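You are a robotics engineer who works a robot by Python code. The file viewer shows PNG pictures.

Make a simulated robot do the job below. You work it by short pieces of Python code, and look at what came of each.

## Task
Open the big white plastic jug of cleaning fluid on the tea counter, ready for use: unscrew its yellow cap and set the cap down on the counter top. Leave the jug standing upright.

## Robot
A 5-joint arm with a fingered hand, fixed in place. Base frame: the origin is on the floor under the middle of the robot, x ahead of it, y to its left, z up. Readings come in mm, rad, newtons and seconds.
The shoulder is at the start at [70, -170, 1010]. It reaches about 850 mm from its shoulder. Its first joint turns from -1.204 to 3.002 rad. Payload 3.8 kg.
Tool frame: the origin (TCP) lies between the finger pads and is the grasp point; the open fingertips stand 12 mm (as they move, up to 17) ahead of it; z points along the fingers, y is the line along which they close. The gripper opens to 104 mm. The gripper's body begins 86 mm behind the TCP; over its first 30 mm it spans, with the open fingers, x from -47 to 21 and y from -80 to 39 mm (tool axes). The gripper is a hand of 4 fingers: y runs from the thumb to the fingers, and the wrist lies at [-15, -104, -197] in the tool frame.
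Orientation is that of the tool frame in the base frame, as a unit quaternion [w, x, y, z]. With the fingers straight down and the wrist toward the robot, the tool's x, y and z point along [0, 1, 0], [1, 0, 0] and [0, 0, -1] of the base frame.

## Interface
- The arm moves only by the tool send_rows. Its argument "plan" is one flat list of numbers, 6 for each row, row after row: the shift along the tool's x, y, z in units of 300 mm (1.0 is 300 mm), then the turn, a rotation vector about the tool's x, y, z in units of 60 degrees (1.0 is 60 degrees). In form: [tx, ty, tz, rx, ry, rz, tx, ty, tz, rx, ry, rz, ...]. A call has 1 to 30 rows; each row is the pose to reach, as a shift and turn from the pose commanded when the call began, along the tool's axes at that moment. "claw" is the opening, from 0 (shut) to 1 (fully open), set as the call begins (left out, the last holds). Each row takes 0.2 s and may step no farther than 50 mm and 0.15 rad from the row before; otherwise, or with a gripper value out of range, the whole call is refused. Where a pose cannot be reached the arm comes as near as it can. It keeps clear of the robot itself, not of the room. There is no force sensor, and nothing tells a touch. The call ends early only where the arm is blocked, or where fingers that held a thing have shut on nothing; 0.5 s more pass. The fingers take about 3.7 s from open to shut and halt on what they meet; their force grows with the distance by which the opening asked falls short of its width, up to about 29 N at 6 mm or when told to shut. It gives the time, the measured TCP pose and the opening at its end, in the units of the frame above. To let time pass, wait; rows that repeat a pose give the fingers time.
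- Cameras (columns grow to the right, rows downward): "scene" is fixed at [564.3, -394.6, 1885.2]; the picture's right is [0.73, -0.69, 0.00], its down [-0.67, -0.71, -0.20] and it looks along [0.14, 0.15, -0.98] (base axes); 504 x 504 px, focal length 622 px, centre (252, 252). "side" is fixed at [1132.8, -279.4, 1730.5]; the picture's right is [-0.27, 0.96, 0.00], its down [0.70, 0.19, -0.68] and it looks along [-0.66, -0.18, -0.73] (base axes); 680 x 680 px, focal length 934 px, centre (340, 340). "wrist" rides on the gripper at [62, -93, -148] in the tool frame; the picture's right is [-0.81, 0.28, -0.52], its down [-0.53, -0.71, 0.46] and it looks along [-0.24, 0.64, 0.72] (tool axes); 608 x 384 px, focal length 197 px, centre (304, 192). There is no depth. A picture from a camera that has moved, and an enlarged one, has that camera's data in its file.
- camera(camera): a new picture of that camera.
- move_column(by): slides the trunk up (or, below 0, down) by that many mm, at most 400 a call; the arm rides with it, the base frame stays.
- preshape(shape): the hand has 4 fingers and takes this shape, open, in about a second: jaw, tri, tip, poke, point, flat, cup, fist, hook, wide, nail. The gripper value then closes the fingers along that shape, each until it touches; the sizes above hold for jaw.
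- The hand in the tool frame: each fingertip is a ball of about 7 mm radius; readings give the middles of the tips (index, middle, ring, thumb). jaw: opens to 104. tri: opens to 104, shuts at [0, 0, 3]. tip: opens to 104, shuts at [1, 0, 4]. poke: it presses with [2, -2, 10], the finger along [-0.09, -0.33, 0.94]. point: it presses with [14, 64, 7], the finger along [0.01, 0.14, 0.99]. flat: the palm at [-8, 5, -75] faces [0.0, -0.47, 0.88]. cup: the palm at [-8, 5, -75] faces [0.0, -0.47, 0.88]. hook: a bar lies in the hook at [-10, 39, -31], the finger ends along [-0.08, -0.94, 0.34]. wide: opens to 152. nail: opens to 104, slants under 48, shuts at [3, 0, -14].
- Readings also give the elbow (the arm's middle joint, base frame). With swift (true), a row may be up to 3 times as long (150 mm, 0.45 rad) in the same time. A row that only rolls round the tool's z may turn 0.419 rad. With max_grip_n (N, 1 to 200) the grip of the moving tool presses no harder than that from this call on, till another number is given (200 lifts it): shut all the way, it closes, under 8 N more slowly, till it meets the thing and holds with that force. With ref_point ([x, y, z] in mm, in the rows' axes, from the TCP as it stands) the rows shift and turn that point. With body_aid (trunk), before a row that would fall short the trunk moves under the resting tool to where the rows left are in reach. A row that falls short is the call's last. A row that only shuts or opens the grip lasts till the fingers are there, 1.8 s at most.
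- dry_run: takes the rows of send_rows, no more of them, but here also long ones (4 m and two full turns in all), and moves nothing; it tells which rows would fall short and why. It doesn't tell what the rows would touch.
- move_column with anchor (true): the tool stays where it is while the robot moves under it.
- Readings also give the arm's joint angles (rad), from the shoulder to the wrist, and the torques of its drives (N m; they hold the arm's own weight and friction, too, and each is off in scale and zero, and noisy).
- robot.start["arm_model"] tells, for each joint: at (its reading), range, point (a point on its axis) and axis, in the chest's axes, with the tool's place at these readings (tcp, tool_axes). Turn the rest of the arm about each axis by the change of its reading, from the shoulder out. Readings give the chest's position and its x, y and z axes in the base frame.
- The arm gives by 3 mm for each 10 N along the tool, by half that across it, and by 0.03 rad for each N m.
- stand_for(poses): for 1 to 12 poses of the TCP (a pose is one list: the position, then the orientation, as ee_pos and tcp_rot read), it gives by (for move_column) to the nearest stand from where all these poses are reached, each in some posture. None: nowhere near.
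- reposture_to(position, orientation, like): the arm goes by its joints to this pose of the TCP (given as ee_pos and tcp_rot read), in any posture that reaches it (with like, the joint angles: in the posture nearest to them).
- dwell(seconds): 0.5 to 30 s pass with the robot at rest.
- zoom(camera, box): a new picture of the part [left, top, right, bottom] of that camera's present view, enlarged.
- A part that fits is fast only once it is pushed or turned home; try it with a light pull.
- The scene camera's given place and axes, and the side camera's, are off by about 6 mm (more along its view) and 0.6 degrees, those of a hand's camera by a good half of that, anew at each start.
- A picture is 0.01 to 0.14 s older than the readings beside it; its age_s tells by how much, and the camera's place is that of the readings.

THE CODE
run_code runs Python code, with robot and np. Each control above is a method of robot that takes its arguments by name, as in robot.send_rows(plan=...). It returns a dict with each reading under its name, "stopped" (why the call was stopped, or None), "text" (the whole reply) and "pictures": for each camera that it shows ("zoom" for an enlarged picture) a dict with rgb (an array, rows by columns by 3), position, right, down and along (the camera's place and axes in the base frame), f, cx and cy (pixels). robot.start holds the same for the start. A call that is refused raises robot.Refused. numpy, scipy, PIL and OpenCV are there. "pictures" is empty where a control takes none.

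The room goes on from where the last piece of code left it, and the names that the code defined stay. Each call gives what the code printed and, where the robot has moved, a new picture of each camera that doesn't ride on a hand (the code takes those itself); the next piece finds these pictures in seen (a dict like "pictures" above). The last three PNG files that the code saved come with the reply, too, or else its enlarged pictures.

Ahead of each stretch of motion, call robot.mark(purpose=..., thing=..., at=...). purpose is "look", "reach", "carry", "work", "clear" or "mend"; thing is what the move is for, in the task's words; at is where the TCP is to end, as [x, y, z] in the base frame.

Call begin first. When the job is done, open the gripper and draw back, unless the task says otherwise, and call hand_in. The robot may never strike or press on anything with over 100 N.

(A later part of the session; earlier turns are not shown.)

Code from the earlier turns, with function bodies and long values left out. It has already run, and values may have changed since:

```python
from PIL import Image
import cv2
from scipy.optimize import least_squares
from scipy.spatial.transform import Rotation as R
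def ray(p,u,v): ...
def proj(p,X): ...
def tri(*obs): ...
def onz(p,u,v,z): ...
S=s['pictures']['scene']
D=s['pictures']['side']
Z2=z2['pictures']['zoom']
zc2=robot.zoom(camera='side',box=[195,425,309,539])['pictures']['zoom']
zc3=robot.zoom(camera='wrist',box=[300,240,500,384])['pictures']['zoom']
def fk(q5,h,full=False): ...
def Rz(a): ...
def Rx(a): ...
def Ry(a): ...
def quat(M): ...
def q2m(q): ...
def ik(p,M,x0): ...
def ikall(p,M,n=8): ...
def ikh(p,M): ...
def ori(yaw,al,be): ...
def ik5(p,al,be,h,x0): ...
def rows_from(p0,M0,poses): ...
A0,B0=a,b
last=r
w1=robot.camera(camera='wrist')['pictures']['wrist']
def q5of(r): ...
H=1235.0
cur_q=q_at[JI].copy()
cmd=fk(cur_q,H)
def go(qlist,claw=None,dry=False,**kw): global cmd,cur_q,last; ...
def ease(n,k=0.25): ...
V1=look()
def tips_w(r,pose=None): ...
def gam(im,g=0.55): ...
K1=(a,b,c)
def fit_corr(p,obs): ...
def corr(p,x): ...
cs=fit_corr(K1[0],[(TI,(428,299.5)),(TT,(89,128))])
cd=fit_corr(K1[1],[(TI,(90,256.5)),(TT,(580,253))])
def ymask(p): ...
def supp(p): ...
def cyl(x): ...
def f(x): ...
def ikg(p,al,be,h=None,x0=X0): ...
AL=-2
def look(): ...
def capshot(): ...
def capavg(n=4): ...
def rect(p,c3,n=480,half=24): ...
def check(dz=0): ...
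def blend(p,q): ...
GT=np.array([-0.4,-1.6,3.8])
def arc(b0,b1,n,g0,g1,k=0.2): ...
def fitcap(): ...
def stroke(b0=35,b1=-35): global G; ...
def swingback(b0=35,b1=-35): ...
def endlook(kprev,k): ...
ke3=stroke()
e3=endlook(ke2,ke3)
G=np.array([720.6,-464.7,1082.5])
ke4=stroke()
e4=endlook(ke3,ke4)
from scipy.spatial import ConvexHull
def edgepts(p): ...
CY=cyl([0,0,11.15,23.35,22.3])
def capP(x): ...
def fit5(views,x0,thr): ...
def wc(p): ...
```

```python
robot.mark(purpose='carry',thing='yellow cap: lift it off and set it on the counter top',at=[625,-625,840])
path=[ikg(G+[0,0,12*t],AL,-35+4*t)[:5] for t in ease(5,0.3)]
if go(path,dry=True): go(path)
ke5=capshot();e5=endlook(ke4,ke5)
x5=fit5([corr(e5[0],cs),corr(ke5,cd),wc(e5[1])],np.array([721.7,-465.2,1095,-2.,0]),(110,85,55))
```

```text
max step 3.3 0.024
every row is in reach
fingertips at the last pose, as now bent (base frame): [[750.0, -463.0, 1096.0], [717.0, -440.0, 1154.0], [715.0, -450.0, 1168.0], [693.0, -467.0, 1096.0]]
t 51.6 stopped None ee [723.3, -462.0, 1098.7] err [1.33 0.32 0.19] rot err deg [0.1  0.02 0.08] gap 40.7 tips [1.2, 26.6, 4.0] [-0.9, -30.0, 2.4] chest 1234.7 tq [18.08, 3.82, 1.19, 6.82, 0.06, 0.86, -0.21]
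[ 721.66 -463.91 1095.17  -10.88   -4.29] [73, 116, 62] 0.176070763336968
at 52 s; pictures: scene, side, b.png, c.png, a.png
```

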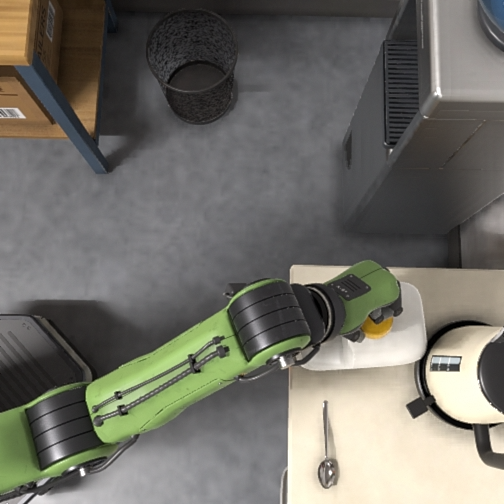

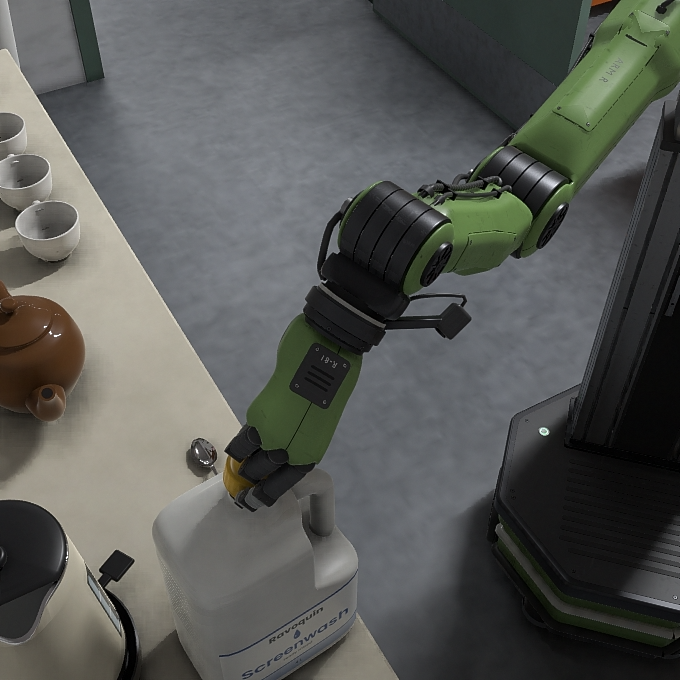

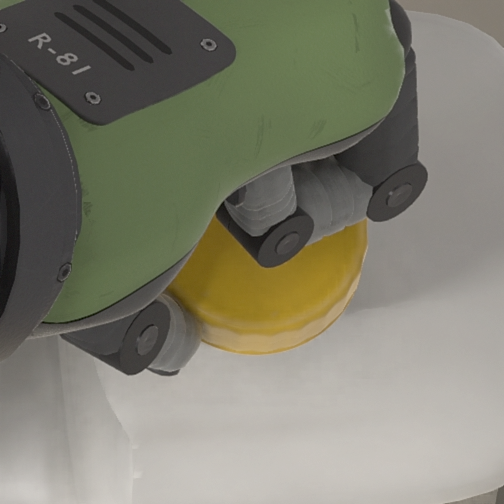

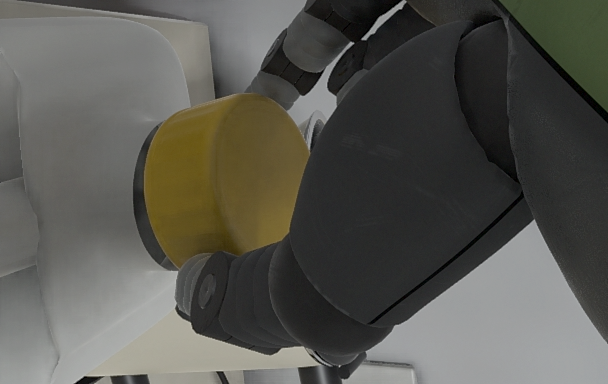

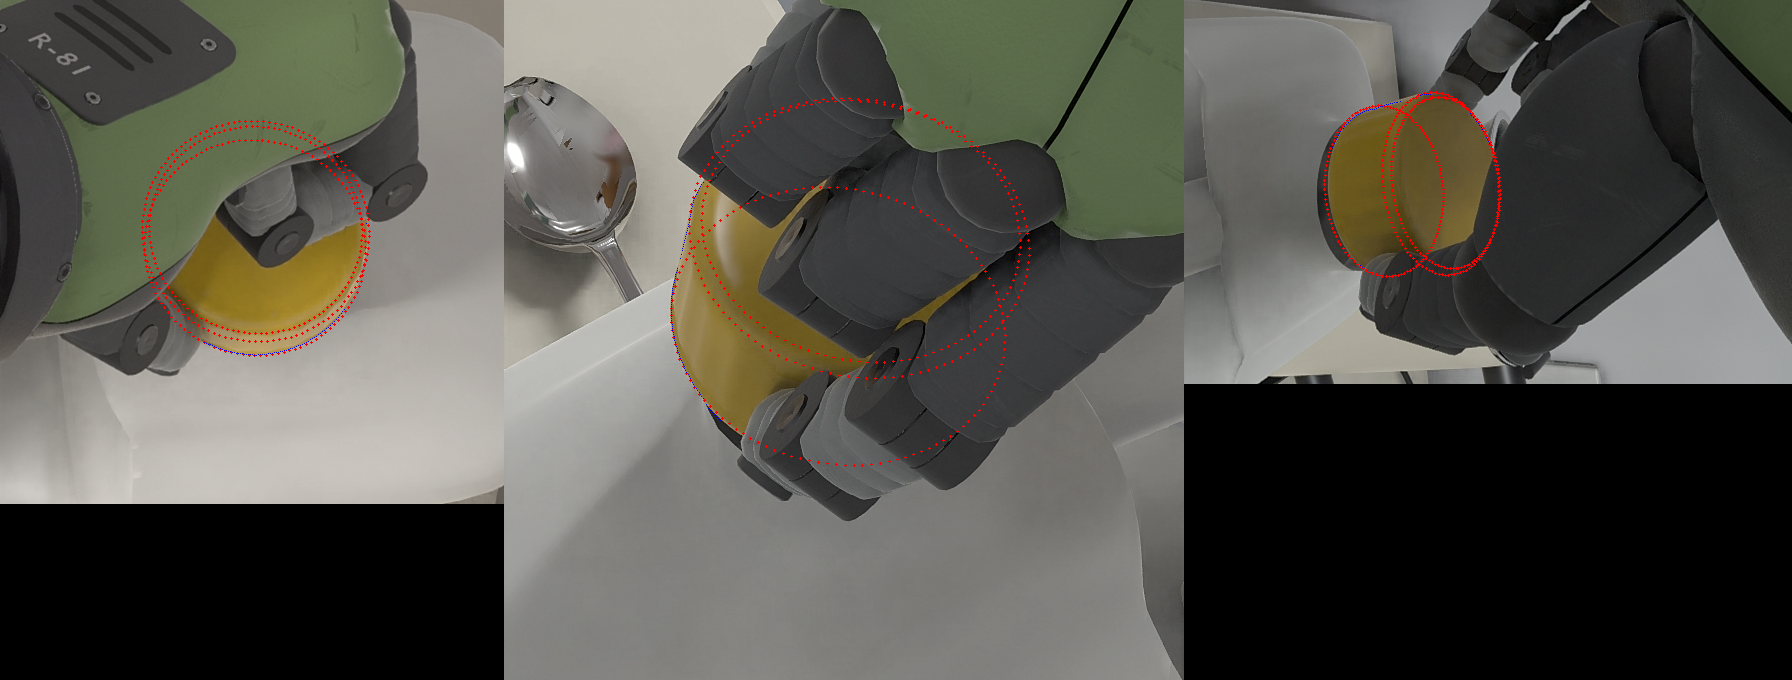

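```python
Sc,Dc=corr(S,cs),corr(D,cd)
Ac,Bc=corr(A0,cs),corr(B0,cd)
print('spoon end',tri((Ac,148,297),(zc3,184,260),(V1[2],447,370)),tri((Ac,148,297),(zc3,184,260)),tri((Ac,148,297),(wc(V1[2]),447,370)))
print('spoon neck',tri((Ac,149.5,417),(corr(zc2,cd),97,245),(V1[2],545,339)))
nrm=np.array([1,-1,0])/2**.5
for z in (810,820,830,840):
    e1,e2=onz(Ac,76,40,z),onz(Ac,71,495,z);d=(e2-e1)/np.linalg.norm(e2-e1);n=np.array([-d[1],d[0],0])
    print(z,e1,e2,[round((onz(corr(Z2,cd),u,v,z)-e1)@n,1) for u,v in ((281,0),(331,81),(592,500),(680,643))])
print('switch',tri((Ac,330,313),(Bc,198,486)))
zc_=824
print('spoon',onz(Ac,148,297,zc_),onz(Ac,150,473,zc_+5),'kettle base edge',onz(Ac,335,270,zc_+20),onz(Ac,400,350,zc_+20))
print('teapot',onz(Bc,50,125,zc_+60),'spout',onz(Bc,80,192,zc_+100),'kettle handle',onz(Ac,460,410,zc_+50),onz(Ac,504,425,zc_+120))
print('jug base',onz(Ac,110,234,zc_+100),onz(Ac,320,234,zc_+180))
for T in ([625,-625],[620,-640],[610,-650]):
    T=np.r_[T,zc_+11.]
    print(T,proj(Sc,T),proj(Dc,T))
    for h in (1235,1150,1100,1050,1000):
        try: print(h,ikg(T,-2,-20,h))
        except AssertionError: print(h,'no')
Image.fromarray(gam(cv2.resize(w1['rgb'][250:384,260:460],None,fx=5,fy=5,interpolation=cv2.INTER_CUBIC),0.8)).save('a.png')
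```

```text
spoon end (array([ 619.1 , -520.84,  834.16]), [np.float64(2.369666830272147), np.float64(0.6425285388324415), np.float64(1.7883821892166725)]) (array([ 620.11, -522.05,  832.54]), [np.float64(1.3465883479410634), np.float64(1.3465883479412772)]) (array([ 621.88, -522.92,  821.86]), [np.float64(0.20023328531090495), np.float64(0.20023328531104323)])
spoon neck (array([ 554.47, -591.54,  830.73]), [np.float64(1.6419167754759234), np.float64(1.8772988250641731), np.float64(3.136169272067043)])
810 [ 732.44 -325.43  810.  ] [ 465.32 -592.42  810.  ] [np.float64(2.0), np.float64(2.1), np.float64(1.8), np.float64(2.1)]
820 [ 730.84 -326.14  820.  ] [ 466.21 -590.65  820.  ] [np.float64(5.3), np.float64(5.4), np.float64(5.1), np.float64(5.4)]
830 [ 729.25 -326.85  830.  ] [ 467.09 -588.88  830.  ] [np.float64(8.6), np.float64(8.8), np.float64(8.4), np.float64(8.7)]
840 [ 727.65 -327.56  840.  ] [ 467.97 -587.12  840.  ] [np.float64(12.0), np.float64(12.1), np.float64(11.7), np.float64(12.0)]
switch (array([ 717.84, -631.03,  855.18]), [np.float64(1.2794932307147475), np.float64(1.2794932307146467)])
spoon [ 621.93 -522.79  824.  ] [ 524.85 -621.21  829.  ] kettle base edge [ 747.08 -611.5   844.  ] [ 739.01 -691.62  844.  ]
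teapot [ 493.84 -846.06  884.  ] spout [ 572.52 -771.25  924.  ] kettle handle [ 734.48 -746.57  874.  ] [ 737.83 -751.93  944.  ]
jug base [ 628.28 -458.38  924.  ] [ 728.79 -555.23 1004.  ]
[ 625. -625.  835.] [372.6  446.04] [160.65 505.2 ]
1235 no
1150 [ 1.    0.64  0.57 -0.97 -0.04 -0.51]
1100 [ 1.04  0.66  0.68 -1.11 -0.05 -0.53]
1050 [ 1.1   0.67  0.74 -1.22 -0.1  -0.52]
1000 [ 1.19  0.68  0.75 -1.3  -0.18 -0.49]
[ 620. -640.  835.] [377.08 455.21] [150.08 498.53]
1235 no
1150 [ 1.05  0.65  0.47 -0.91 -0.07 -0.52]
1100 [ 1.07  0.67  0.6  -1.07 -0.07 -0.54]
1050 [ 1.13  0.69  0.67 -1.18 -0.12 -0.53]
1000 [ 1.22  0.7   0.69 -1.26 -0.2  -0.49]
[ 610. -650.  835.] [377.22 464.33] [145.47 489.39]
1235 no
1150 [ 1.04  0.67  0.48 -0.92 -0.04 -0.55]
1100 [ 1.06  0.69  0.61 -1.08 -0.05 -0.57]
1050 [ 1.12  0.71  0.68 -1.19 -0.1  -0.56]
1000 [ 1.22  0.72  0.69 -1.27 -0.18 -0.53]
at 52 s; pictures: a.png
```

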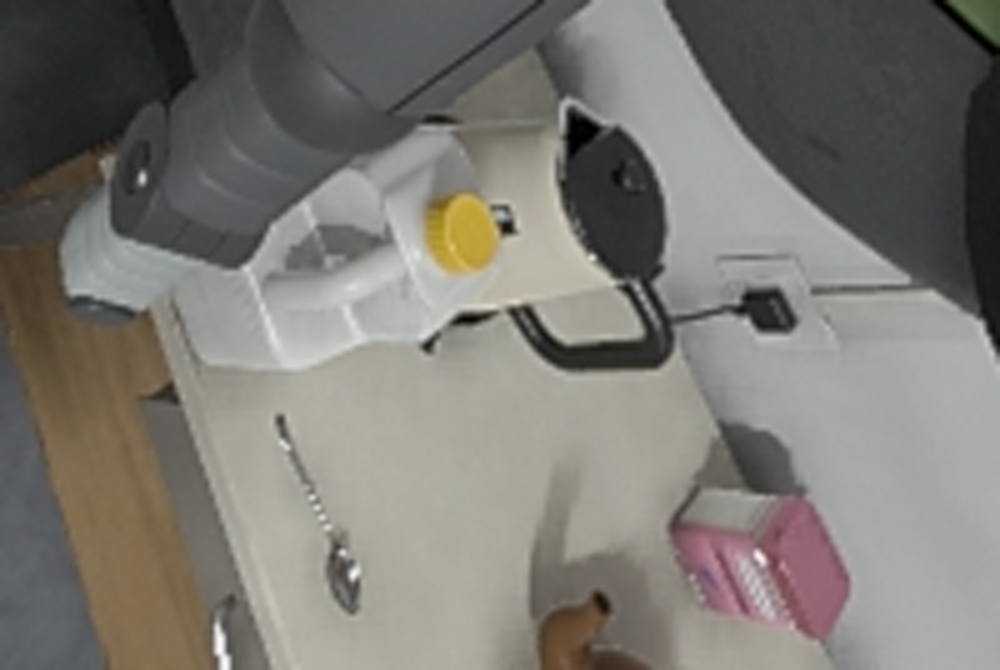

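```python
from scipy.interpolate import PchipInterpolator
g0=cmd[0]+cmd[1]@GT
T=np.array([592,-662.]);Ld=np.linalg.norm(T-g0[:2]);dr=(T-g0[:2])/Ld
ks=[0,1,2,3,4,5,7,10,13,15,16]
lat=PchipInterpolator(ks,[0,0,0,0,2,12,55,145,215,Ld-2,Ld])
zz=PchipInterpolator(ks,[g0[2],g0[2]+3,g0[2]+10,1116,1128,1137,1142,1122,1068,1034,1026])
bb=PchipInterpolator([0,4,16],[-31,-20,-20])
path=[ikg(np.r_[g0[:2]+dr*lat(i),zz(i)],AL,float(bb(i)))[:5] for i in range(1,17)]
for q in path[::3]:
    p,M=fk(q,H);print(p,'cam',p+M@[62,-93,-148],q)
if go(path,dry=True): go(path)
def around(cam,cc,X,half):
    u,v=proj(cc,X);n=cc['rgb'].shape[0]
    l=int(np.clip(u-half,0,n-2*half));t=int(np.clip(v-half,0,n-2*half))
    return robot.zoom(camera=cam,box=[l,t,l+2*half,t+2*half])['pictures']['zoom']
def views():
    g=cmd[0]+cmd[1]@GT
    return [corr(around('scene',Sc,g,42),cs),corr(around('side',Dc,g,57),cd),wc(robot.zoom(camera='wrist',box=[235,180,410,290])['pictures']['zoom'])]
v6=views()
x6=fit5(v6,np.r_[cmd[0]+cmd[1]@GT,0.1,0.1],(110,85,55))
Image.fromarray(gam(capshot()['rgb'],0.7)).save('b.png')
```

```text
[ 722.09 -462.6  1101.65] cam [ 625.56 -339.54 1201.31] [ 1.2   0.42  0.92 -1.35 -0.48]
[ 721.15 -464.86 1131.49] cam [ 635.91 -346.5  1246.04] [ 1.34  0.42  0.78 -1.39 -0.38]
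[ 692.34 -509.42 1145.49] cam [ 618.31 -383.75 1260.04] [ 1.34  0.5   0.81 -1.43 -0.36]
[ 643.43 -585.18 1125.49] cam [ 594.67 -447.71 1240.04] [ 1.27  0.63  0.84 -1.42 -0.26]
[ 605.34 -644.18 1071.49] cam [ 580.99 -500.37 1186.04] [ 1.16  0.72  0.78 -1.32 -0.13]
[ 594.18 -661.5  1029.49] cam [ 578.47 -516.49 1144.04] [ 1.1   0.74  0.73 -1.24 -0.06]
max step 32.9 0.082
every row is in reach
fingertips at the last pose, as now bent (base frame): [[616.0, -677.0, 1026.0], [598.0, -650.0, 1088.0], [589.0, -658.0, 1100.0], [570.0, -645.0, 1026.0]]
t 55.1 stopped None ee [594.7, -661.6, 1029.8] err [ 0.52 -0.1   0.31] rot err deg [-0.05  0.03  0.  ] gap 40.6 tips [0.1, 26.8, 4.7] [-0.9, -30.0, 2.4] chest 1234.7 tq [14.58, 5.41, 1.1, 6.76, 0.05, 0.58, -0.06]
[ 591.6  -663.33 1023.91   -2.83    4.13] [0, 168, 139] 0.11525919970730458
at 55 s; pictures: scene, side, a.png, b.png
```

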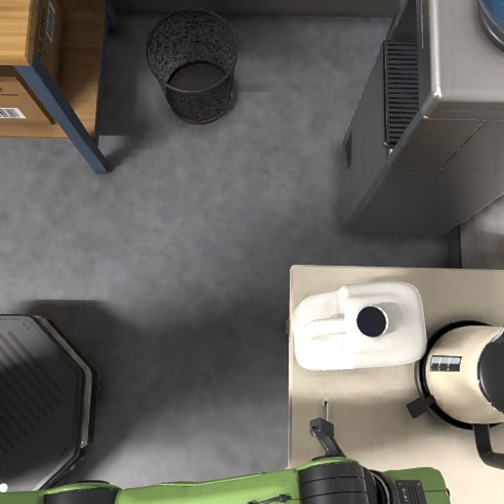

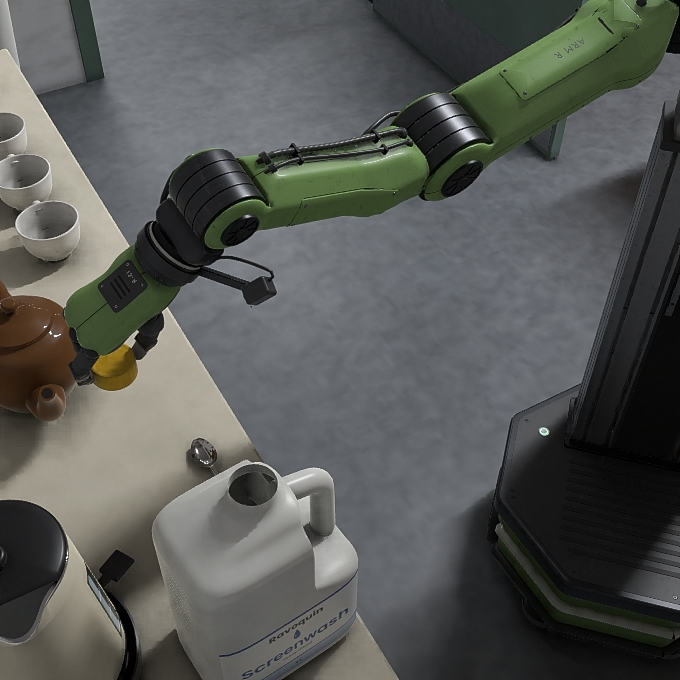

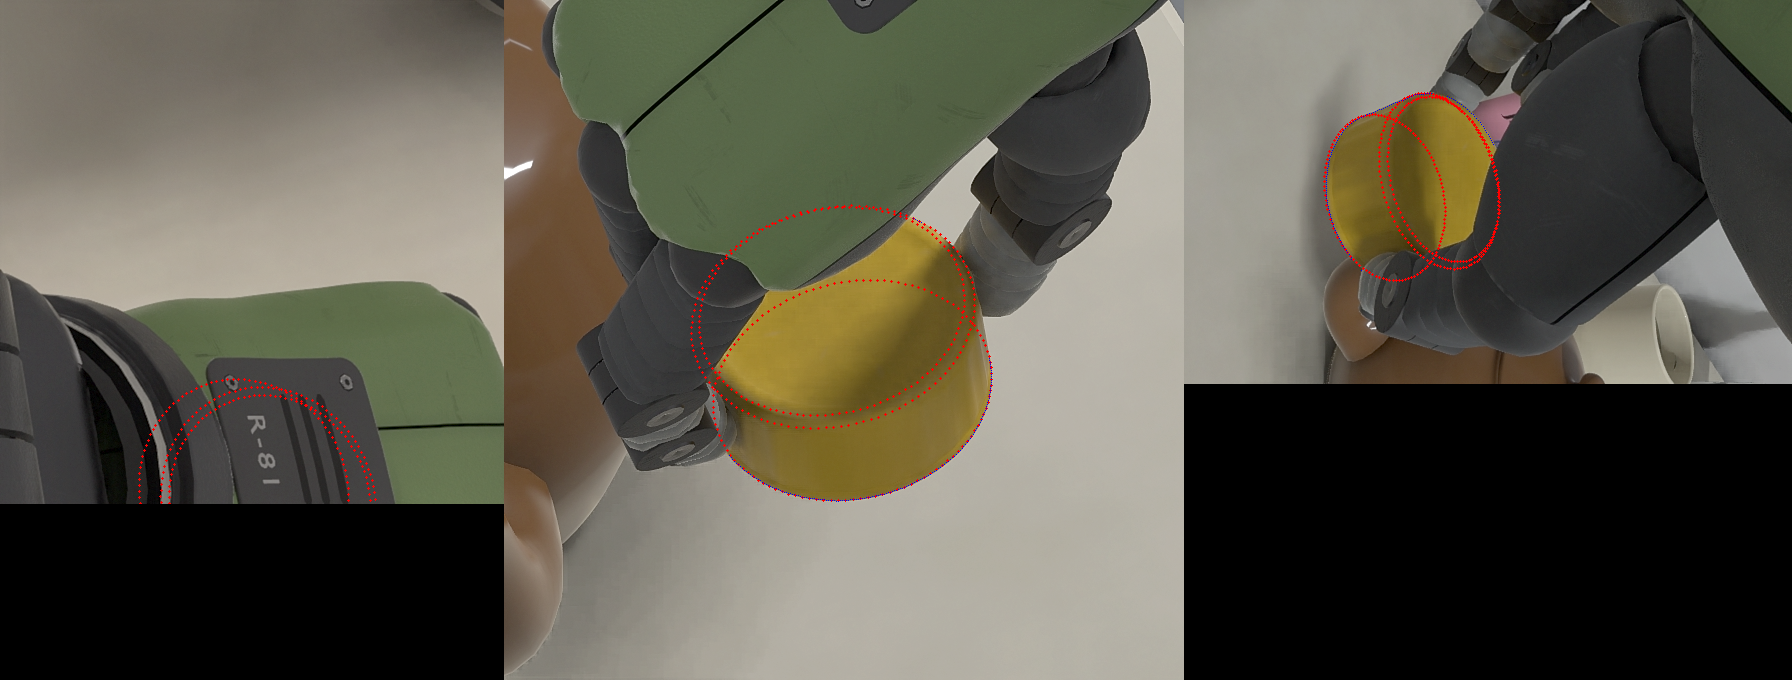

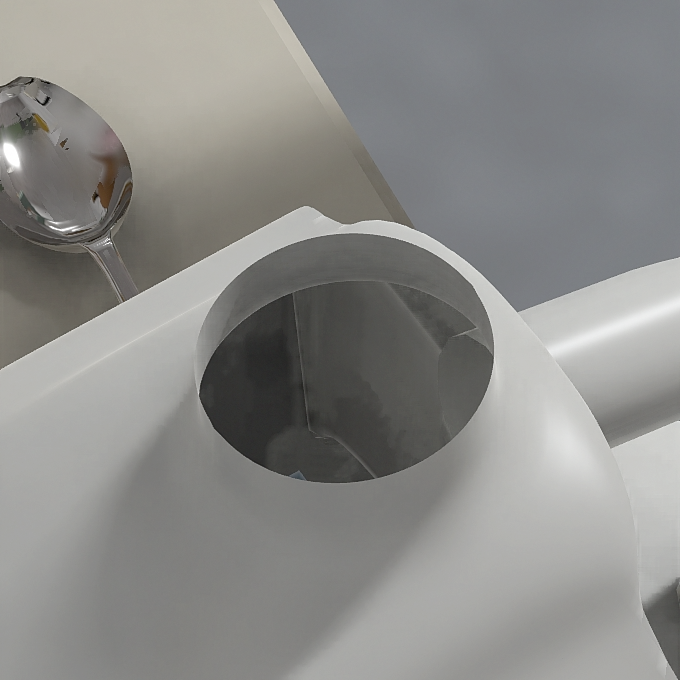

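```python
wA=robot.camera(camera='wrist')['pictures']['wrist']
wAz=robot.zoom(camera='wrist',box=[60,200,350,384])['pictures']['zoom']
zb=last['ee_pos'][2]
r=robot.move_column(by=-165);print(r['text']);last=r
H-=165;cmd=fk(cur_q,H);print(np.array(r['ee_pos'])-cmd[0])
wB=robot.camera(camera='wrist')['pictures']['wrist']
wBz=robot.zoom(camera='wrist',box=[60,200,350,384])['pictures']['zoom']
v7=views()
x7=fit5(v7[1:],np.r_[cmd[0]+cmd[1]@GT,0.1,0.1],(60,45))
Image.fromarray(gam(np.vstack([np.hstack([wA['rgb'],wAz['rgb']]),np.hstack([wB['rgb'],wBz['rgb']])]),0.7)).save('b.png')
```

```text
time: 57.6
ee_pos: [594.3, -662.0, 866.0]
tcp_rot: [0.096, 0.876, 0.448, -0.147]
finger_gap: 40.6
shape: tip
fingertips: [[0.1, 26.8, 4.7], [-9.0, -2.5, -58.6], [-25.0, -3.7, -66.1], [-0.9, -30.0, 2.4]]
joint angles: [1.096, 0.738, 0.0, 0.735, 0.0, -1.243, -0.059]
joint torques: [14.4, 4.98, 1.18, 6.08, 0.06, 0.75, -0.05]
elbow: [307.4, -399.5, 982.0]
trunk travel left (down, up): [-523.0, 417.0]
chest position: [0.6, 0.1, 1070.5]
chest axes: [[1.0, 0.0, 0.0001], [0.0, 1.0, 0.0001], [-0.0001, -0.0001, 1.0]]
[ 0.12 -0.5   1.51]
[ 592.72 -663.11  861.91   -6.35    1.75] [152, 145] 0.10749562469189396
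at 58 s; pictures: scene, side, a.png, b.png
```

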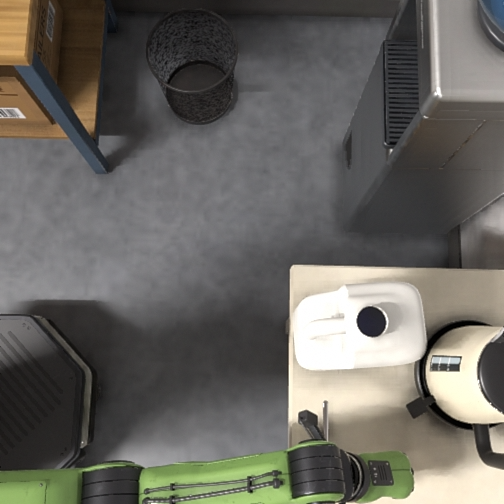

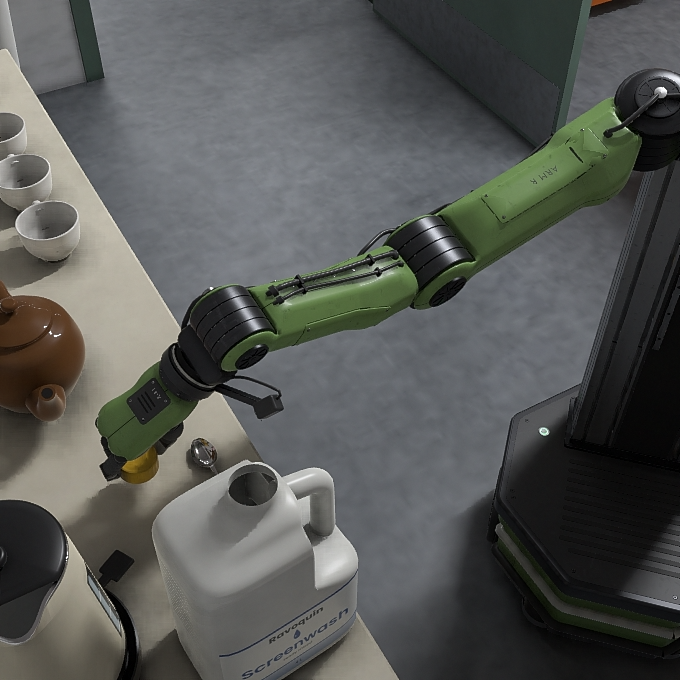

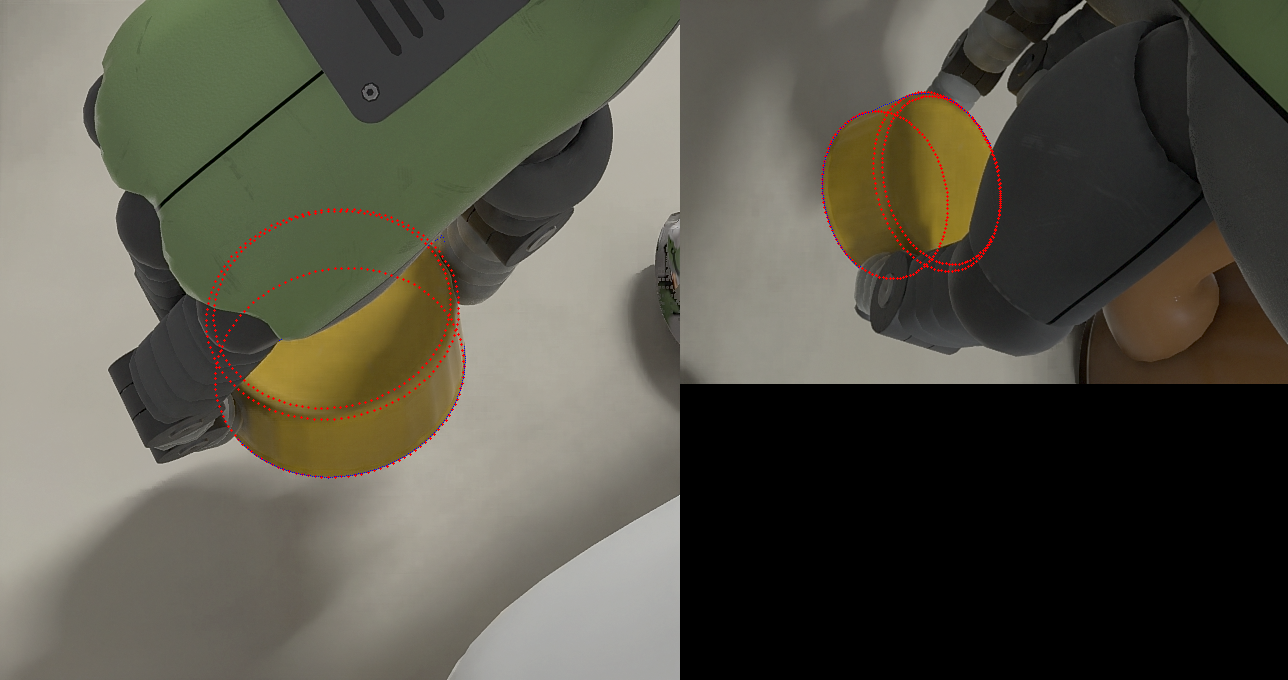

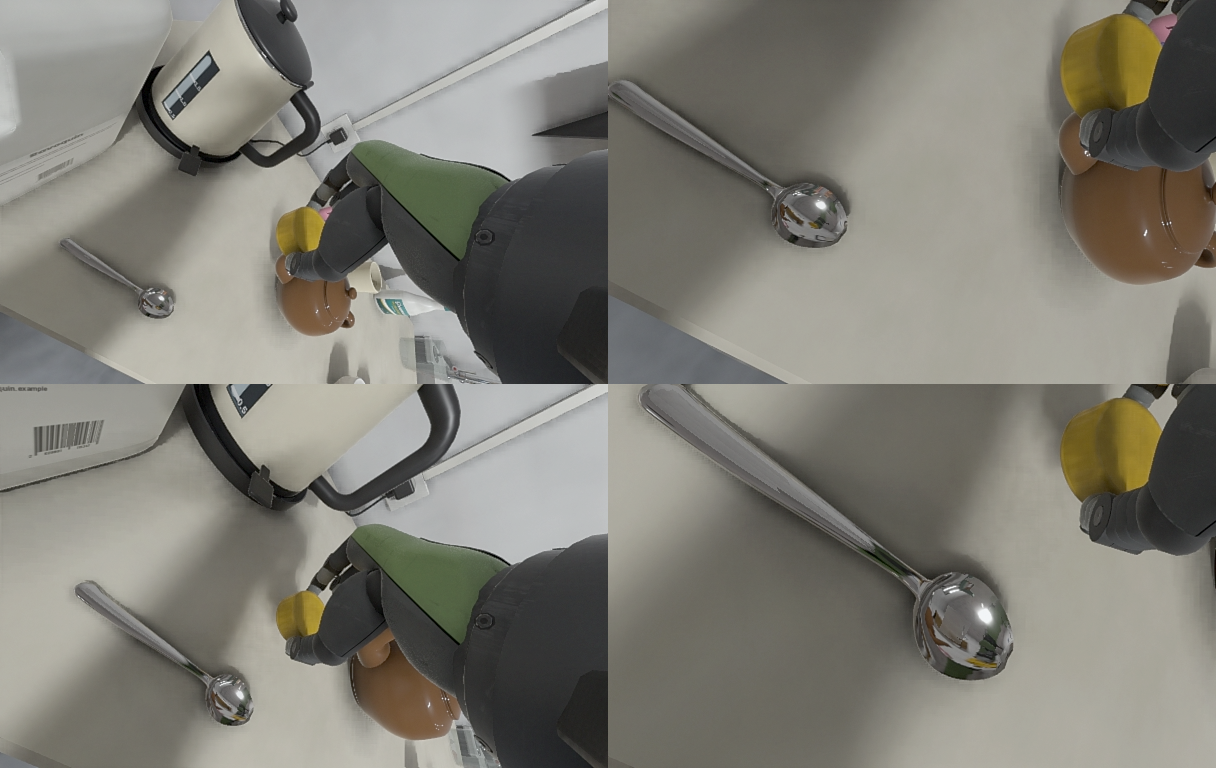

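```python
for nm,F in (('raw',lambda p:p),('corr',wc)):
    print(nm,'end',tri((F(wA),61.5,242),(F(wB),78,201)),'neck',tri((F(wAz),165,189),(F(wBz),312,202)))
    print('  neck w/ side',tri((F(wBz),312,202),(corr(zc2,cd),97,245)), 'end w/ scene', tri((F(wB),78,201),(Ac,148,297),(F(zc3),184,260)))
    print('  switch',tri((F(wA),191,162),(F(wB),261,103)))
im=np.vstack([wA['rgb'][:,:304],wB['rgb'][:,:304]])
Image.fromarray(gam(cv2.resize(np.hstack([wA['rgb'][:,:304],wB['rgb'][:,:304]]),None,fx=3,fy=3,interpolation=cv2.INTER_CUBIC),0.6)).save('a.png')
Image.fromarray(gam(robot.zoom(camera='wrist',box=[60,180,270,355])['pictures']['zoom']['rgb'],0.7)).save('b.png')
```

```text
raw end (array([ 614.12, -523.7 ,  843.33]), [np.float64(0.69788882959055), np.float64(0.6978888295905765)]) neck (array([ 555.71, -587.39,  838.58]), [np.float64(0.0254418628254722), np.float64(0.02544186282545076)])
  neck w/ side (array([ 554.02, -592.64,  827.01]), [np.float64(0.4830569965000237), np.float64(0.4830569965002149)]) end w/ scene (array([ 619.41, -523.12,  830.55]), [np.float64(1.9310753513662677), np.float64(2.388703133116626), np.float64(0.7734266303769739)])
  switch (array([ 721.8 , -632.66,  858.3 ]), [np.float64(1.2376016089821342), np.float64(1.2376016089821986)])
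corr end (array([ 615.83, -522.49,  838.95]), [np.float64(0.20538338233081532), np.float64(0.20538338233082307)]) neck (array([ 557.62, -584.03,  841.96]), [np.float64(0.17991733888619937), np.float64(0.17991733888632155)])
  neck w/ side (array([ 555.11, -591.35,  827.88]), [np.float64(0.4945402822488807), np.float64(0.4945402822488093)]) end w/ scene (array([ 621.62, -523.34,  818.46]), [np.float64(0.476209822438935), np.float64(0.6273727800766243), np.float64(0.25165563686788756)])
  switch (array([ 722.98, -629.84,  857.12]), [np.float64(0.6606670625356738), np.float64(0.660667062535528)])
at 58 s; pictures: a.png, b.png
```

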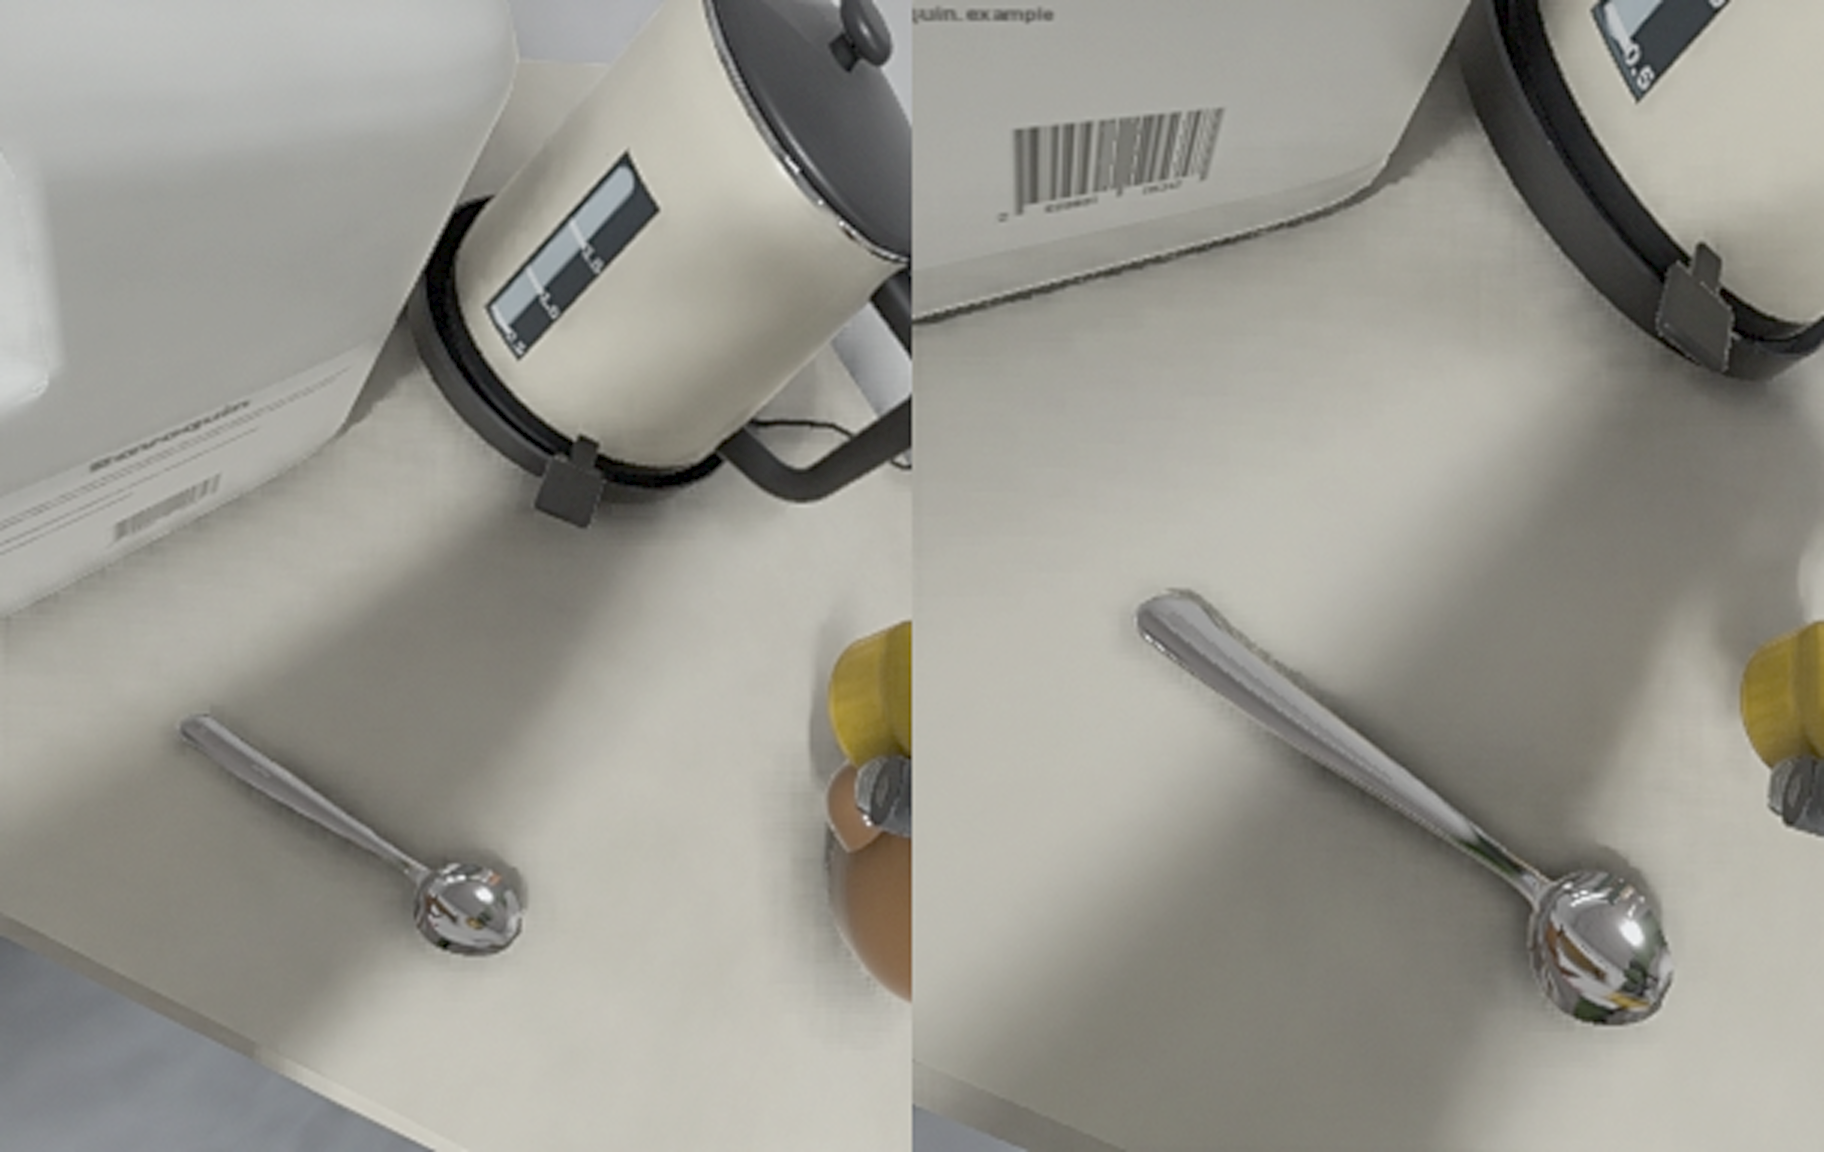

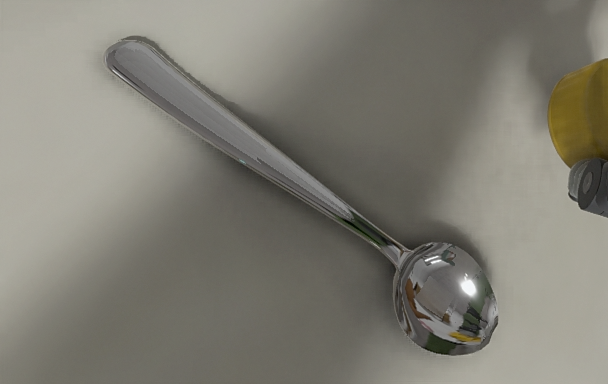

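```python
g0=cmd[0]+cmd[1]@GT;print(g0)
path=[ikg(g0+[0,0,-27*t],AL,-20+5*t)[:5] for t in ease(6,0.35)]
if go(path,dry=True): go(path)
v8=views()
x8=fit5(v8[1:],np.r_[cmd[0]+cmd[1]@GT,0.1,0.1],(60,45))
Image.fromarray(gam(v8[1]['rgb'],0.7)).save('b.png')
Image.fromarray(cv2.resize(gam(v8[2]['rgb'],0.6),None,fx=2,fy=2)).save('c.png')
```

```text
[ 592. -662.  861.]
max step 6.9 0.036
every row is in reach
fingertips at the last pose, as now bent (base frame): [[614.0, -681.0, 835.0], [596.0, -654.0, 897.0], [585.0, -663.0, 908.0], [572.0, -642.0, 834.0]]
t 59.2 stopped None ee [592.8, -661.8, 838.2] err [-1.21  0.17  0.58] rot err deg [ 0.02  0.24 -0.01] gap 40.6 tips [0.1, 26.8, 4.7] [-0.9, -30.0, 2.4] chest 1070.4 tq [14.94, 5.3, 1.16, 6.33, 0.07, 0.74, -0.16]
[ 590.93 -662.88  832.94   -5.7    -1.29] [45, 142] 0.10293176473842995
at 59 s; pictures: scene, side, a.png, b.png, c.png
```

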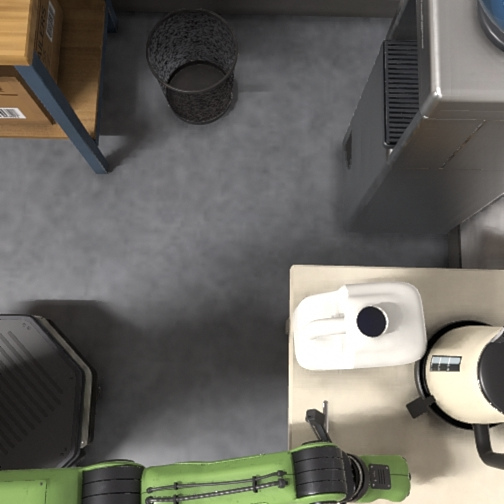

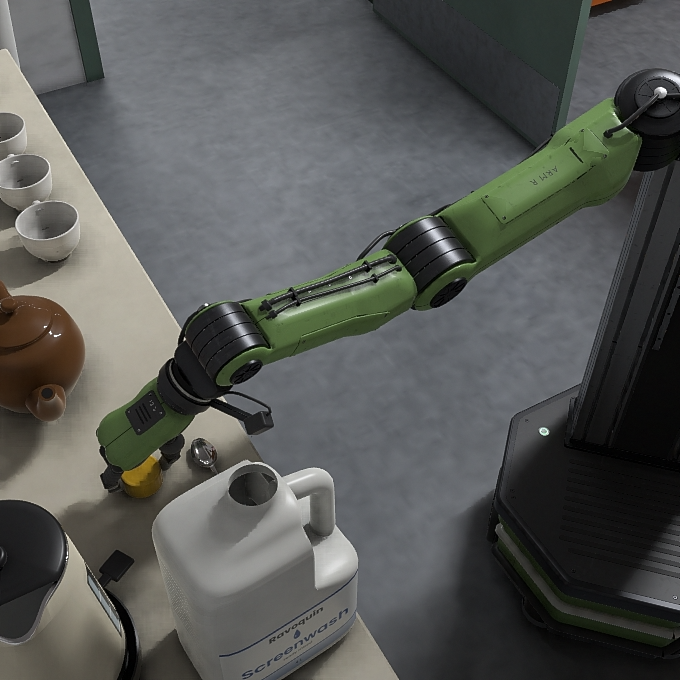

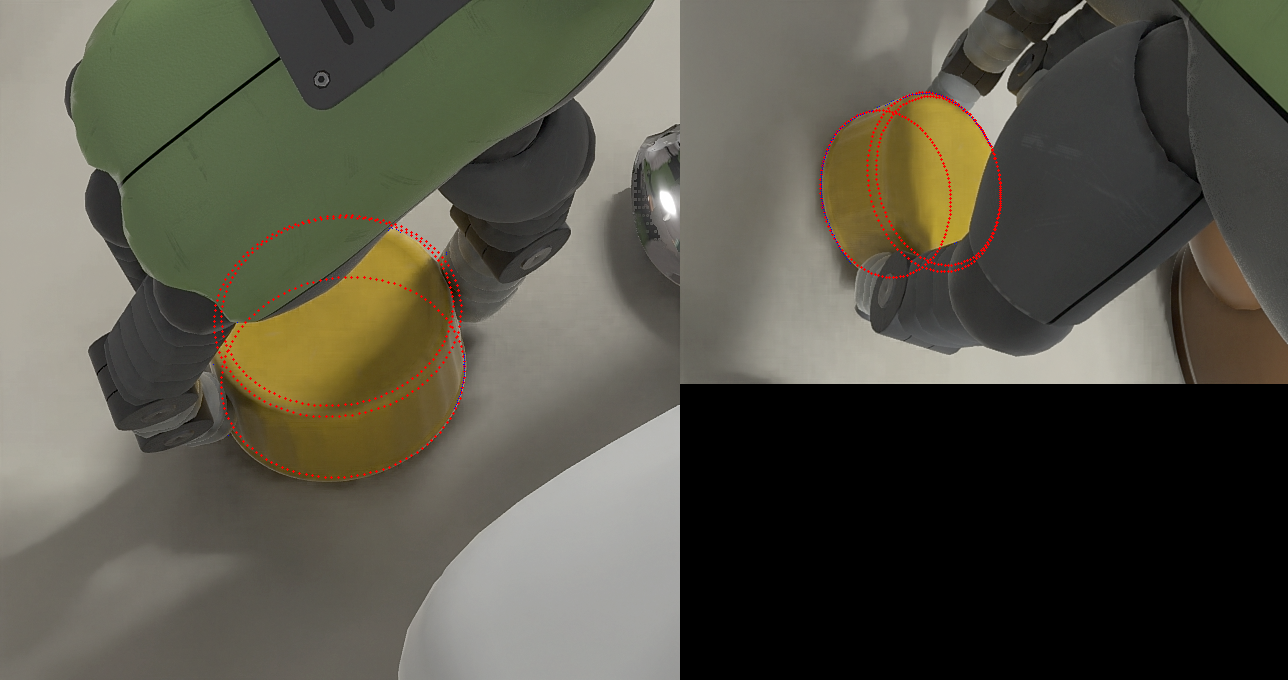

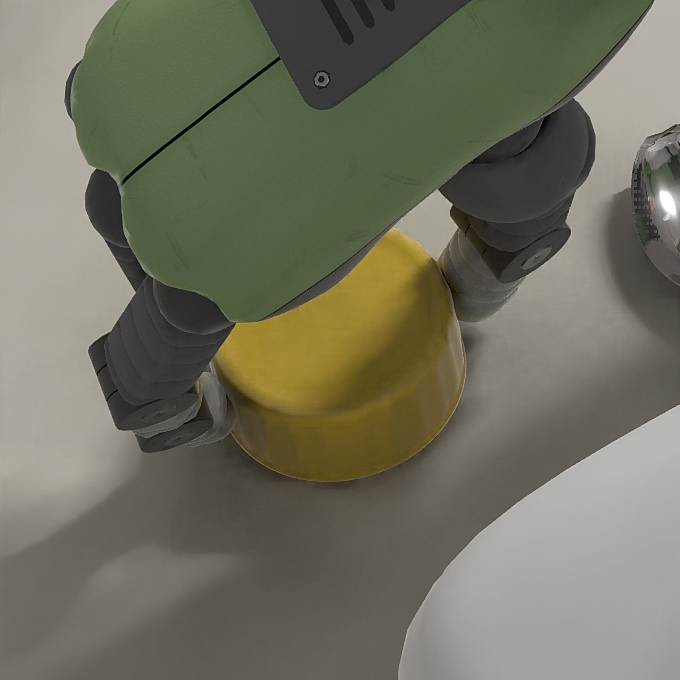

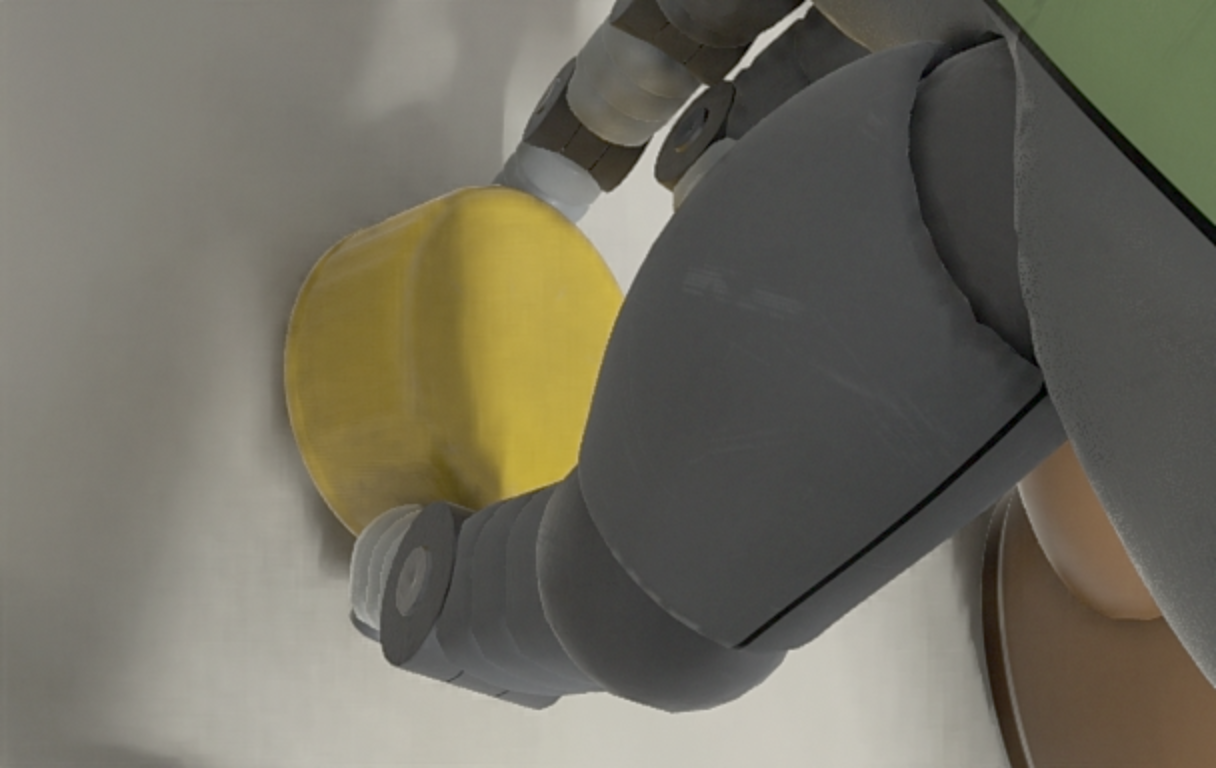

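```python
g0=cmd[0]+cmd[1]@GT
path=[ikg(g0+[0,0,-3.5*t],AL,-15+1*t)[:5] for t in (0.5,1)]
go(path)
v9=views()
Image.fromarray(gam(v9[1]['rgb'],0.7)).save('b.png')
Image.fromarray(cv2.resize(gam(v9[2]['rgb'],0.6),None,fx=2,fy=2)).save('c.png')
Image.fromarray(cv2.resize(blend(v8[2],v9[2]),None,fx=2,fy=2)).save('a.png')
```

```text
t 59.9 stopped None ee [594.1, -661.2, 835.1] err [0.13 0.86 0.96] rot err deg [-0.06  0.24  0.08] gap 40.6 tips [0.1, 26.8, 4.7] [-0.9, -30.0, 2.4] chest 1070.4 tq [14.54, 5.91, 1.08, 6.21, 0.07, 0.72, -0.18]
at 60 s; pictures: scene, side, b.png, c.png, a.png
```

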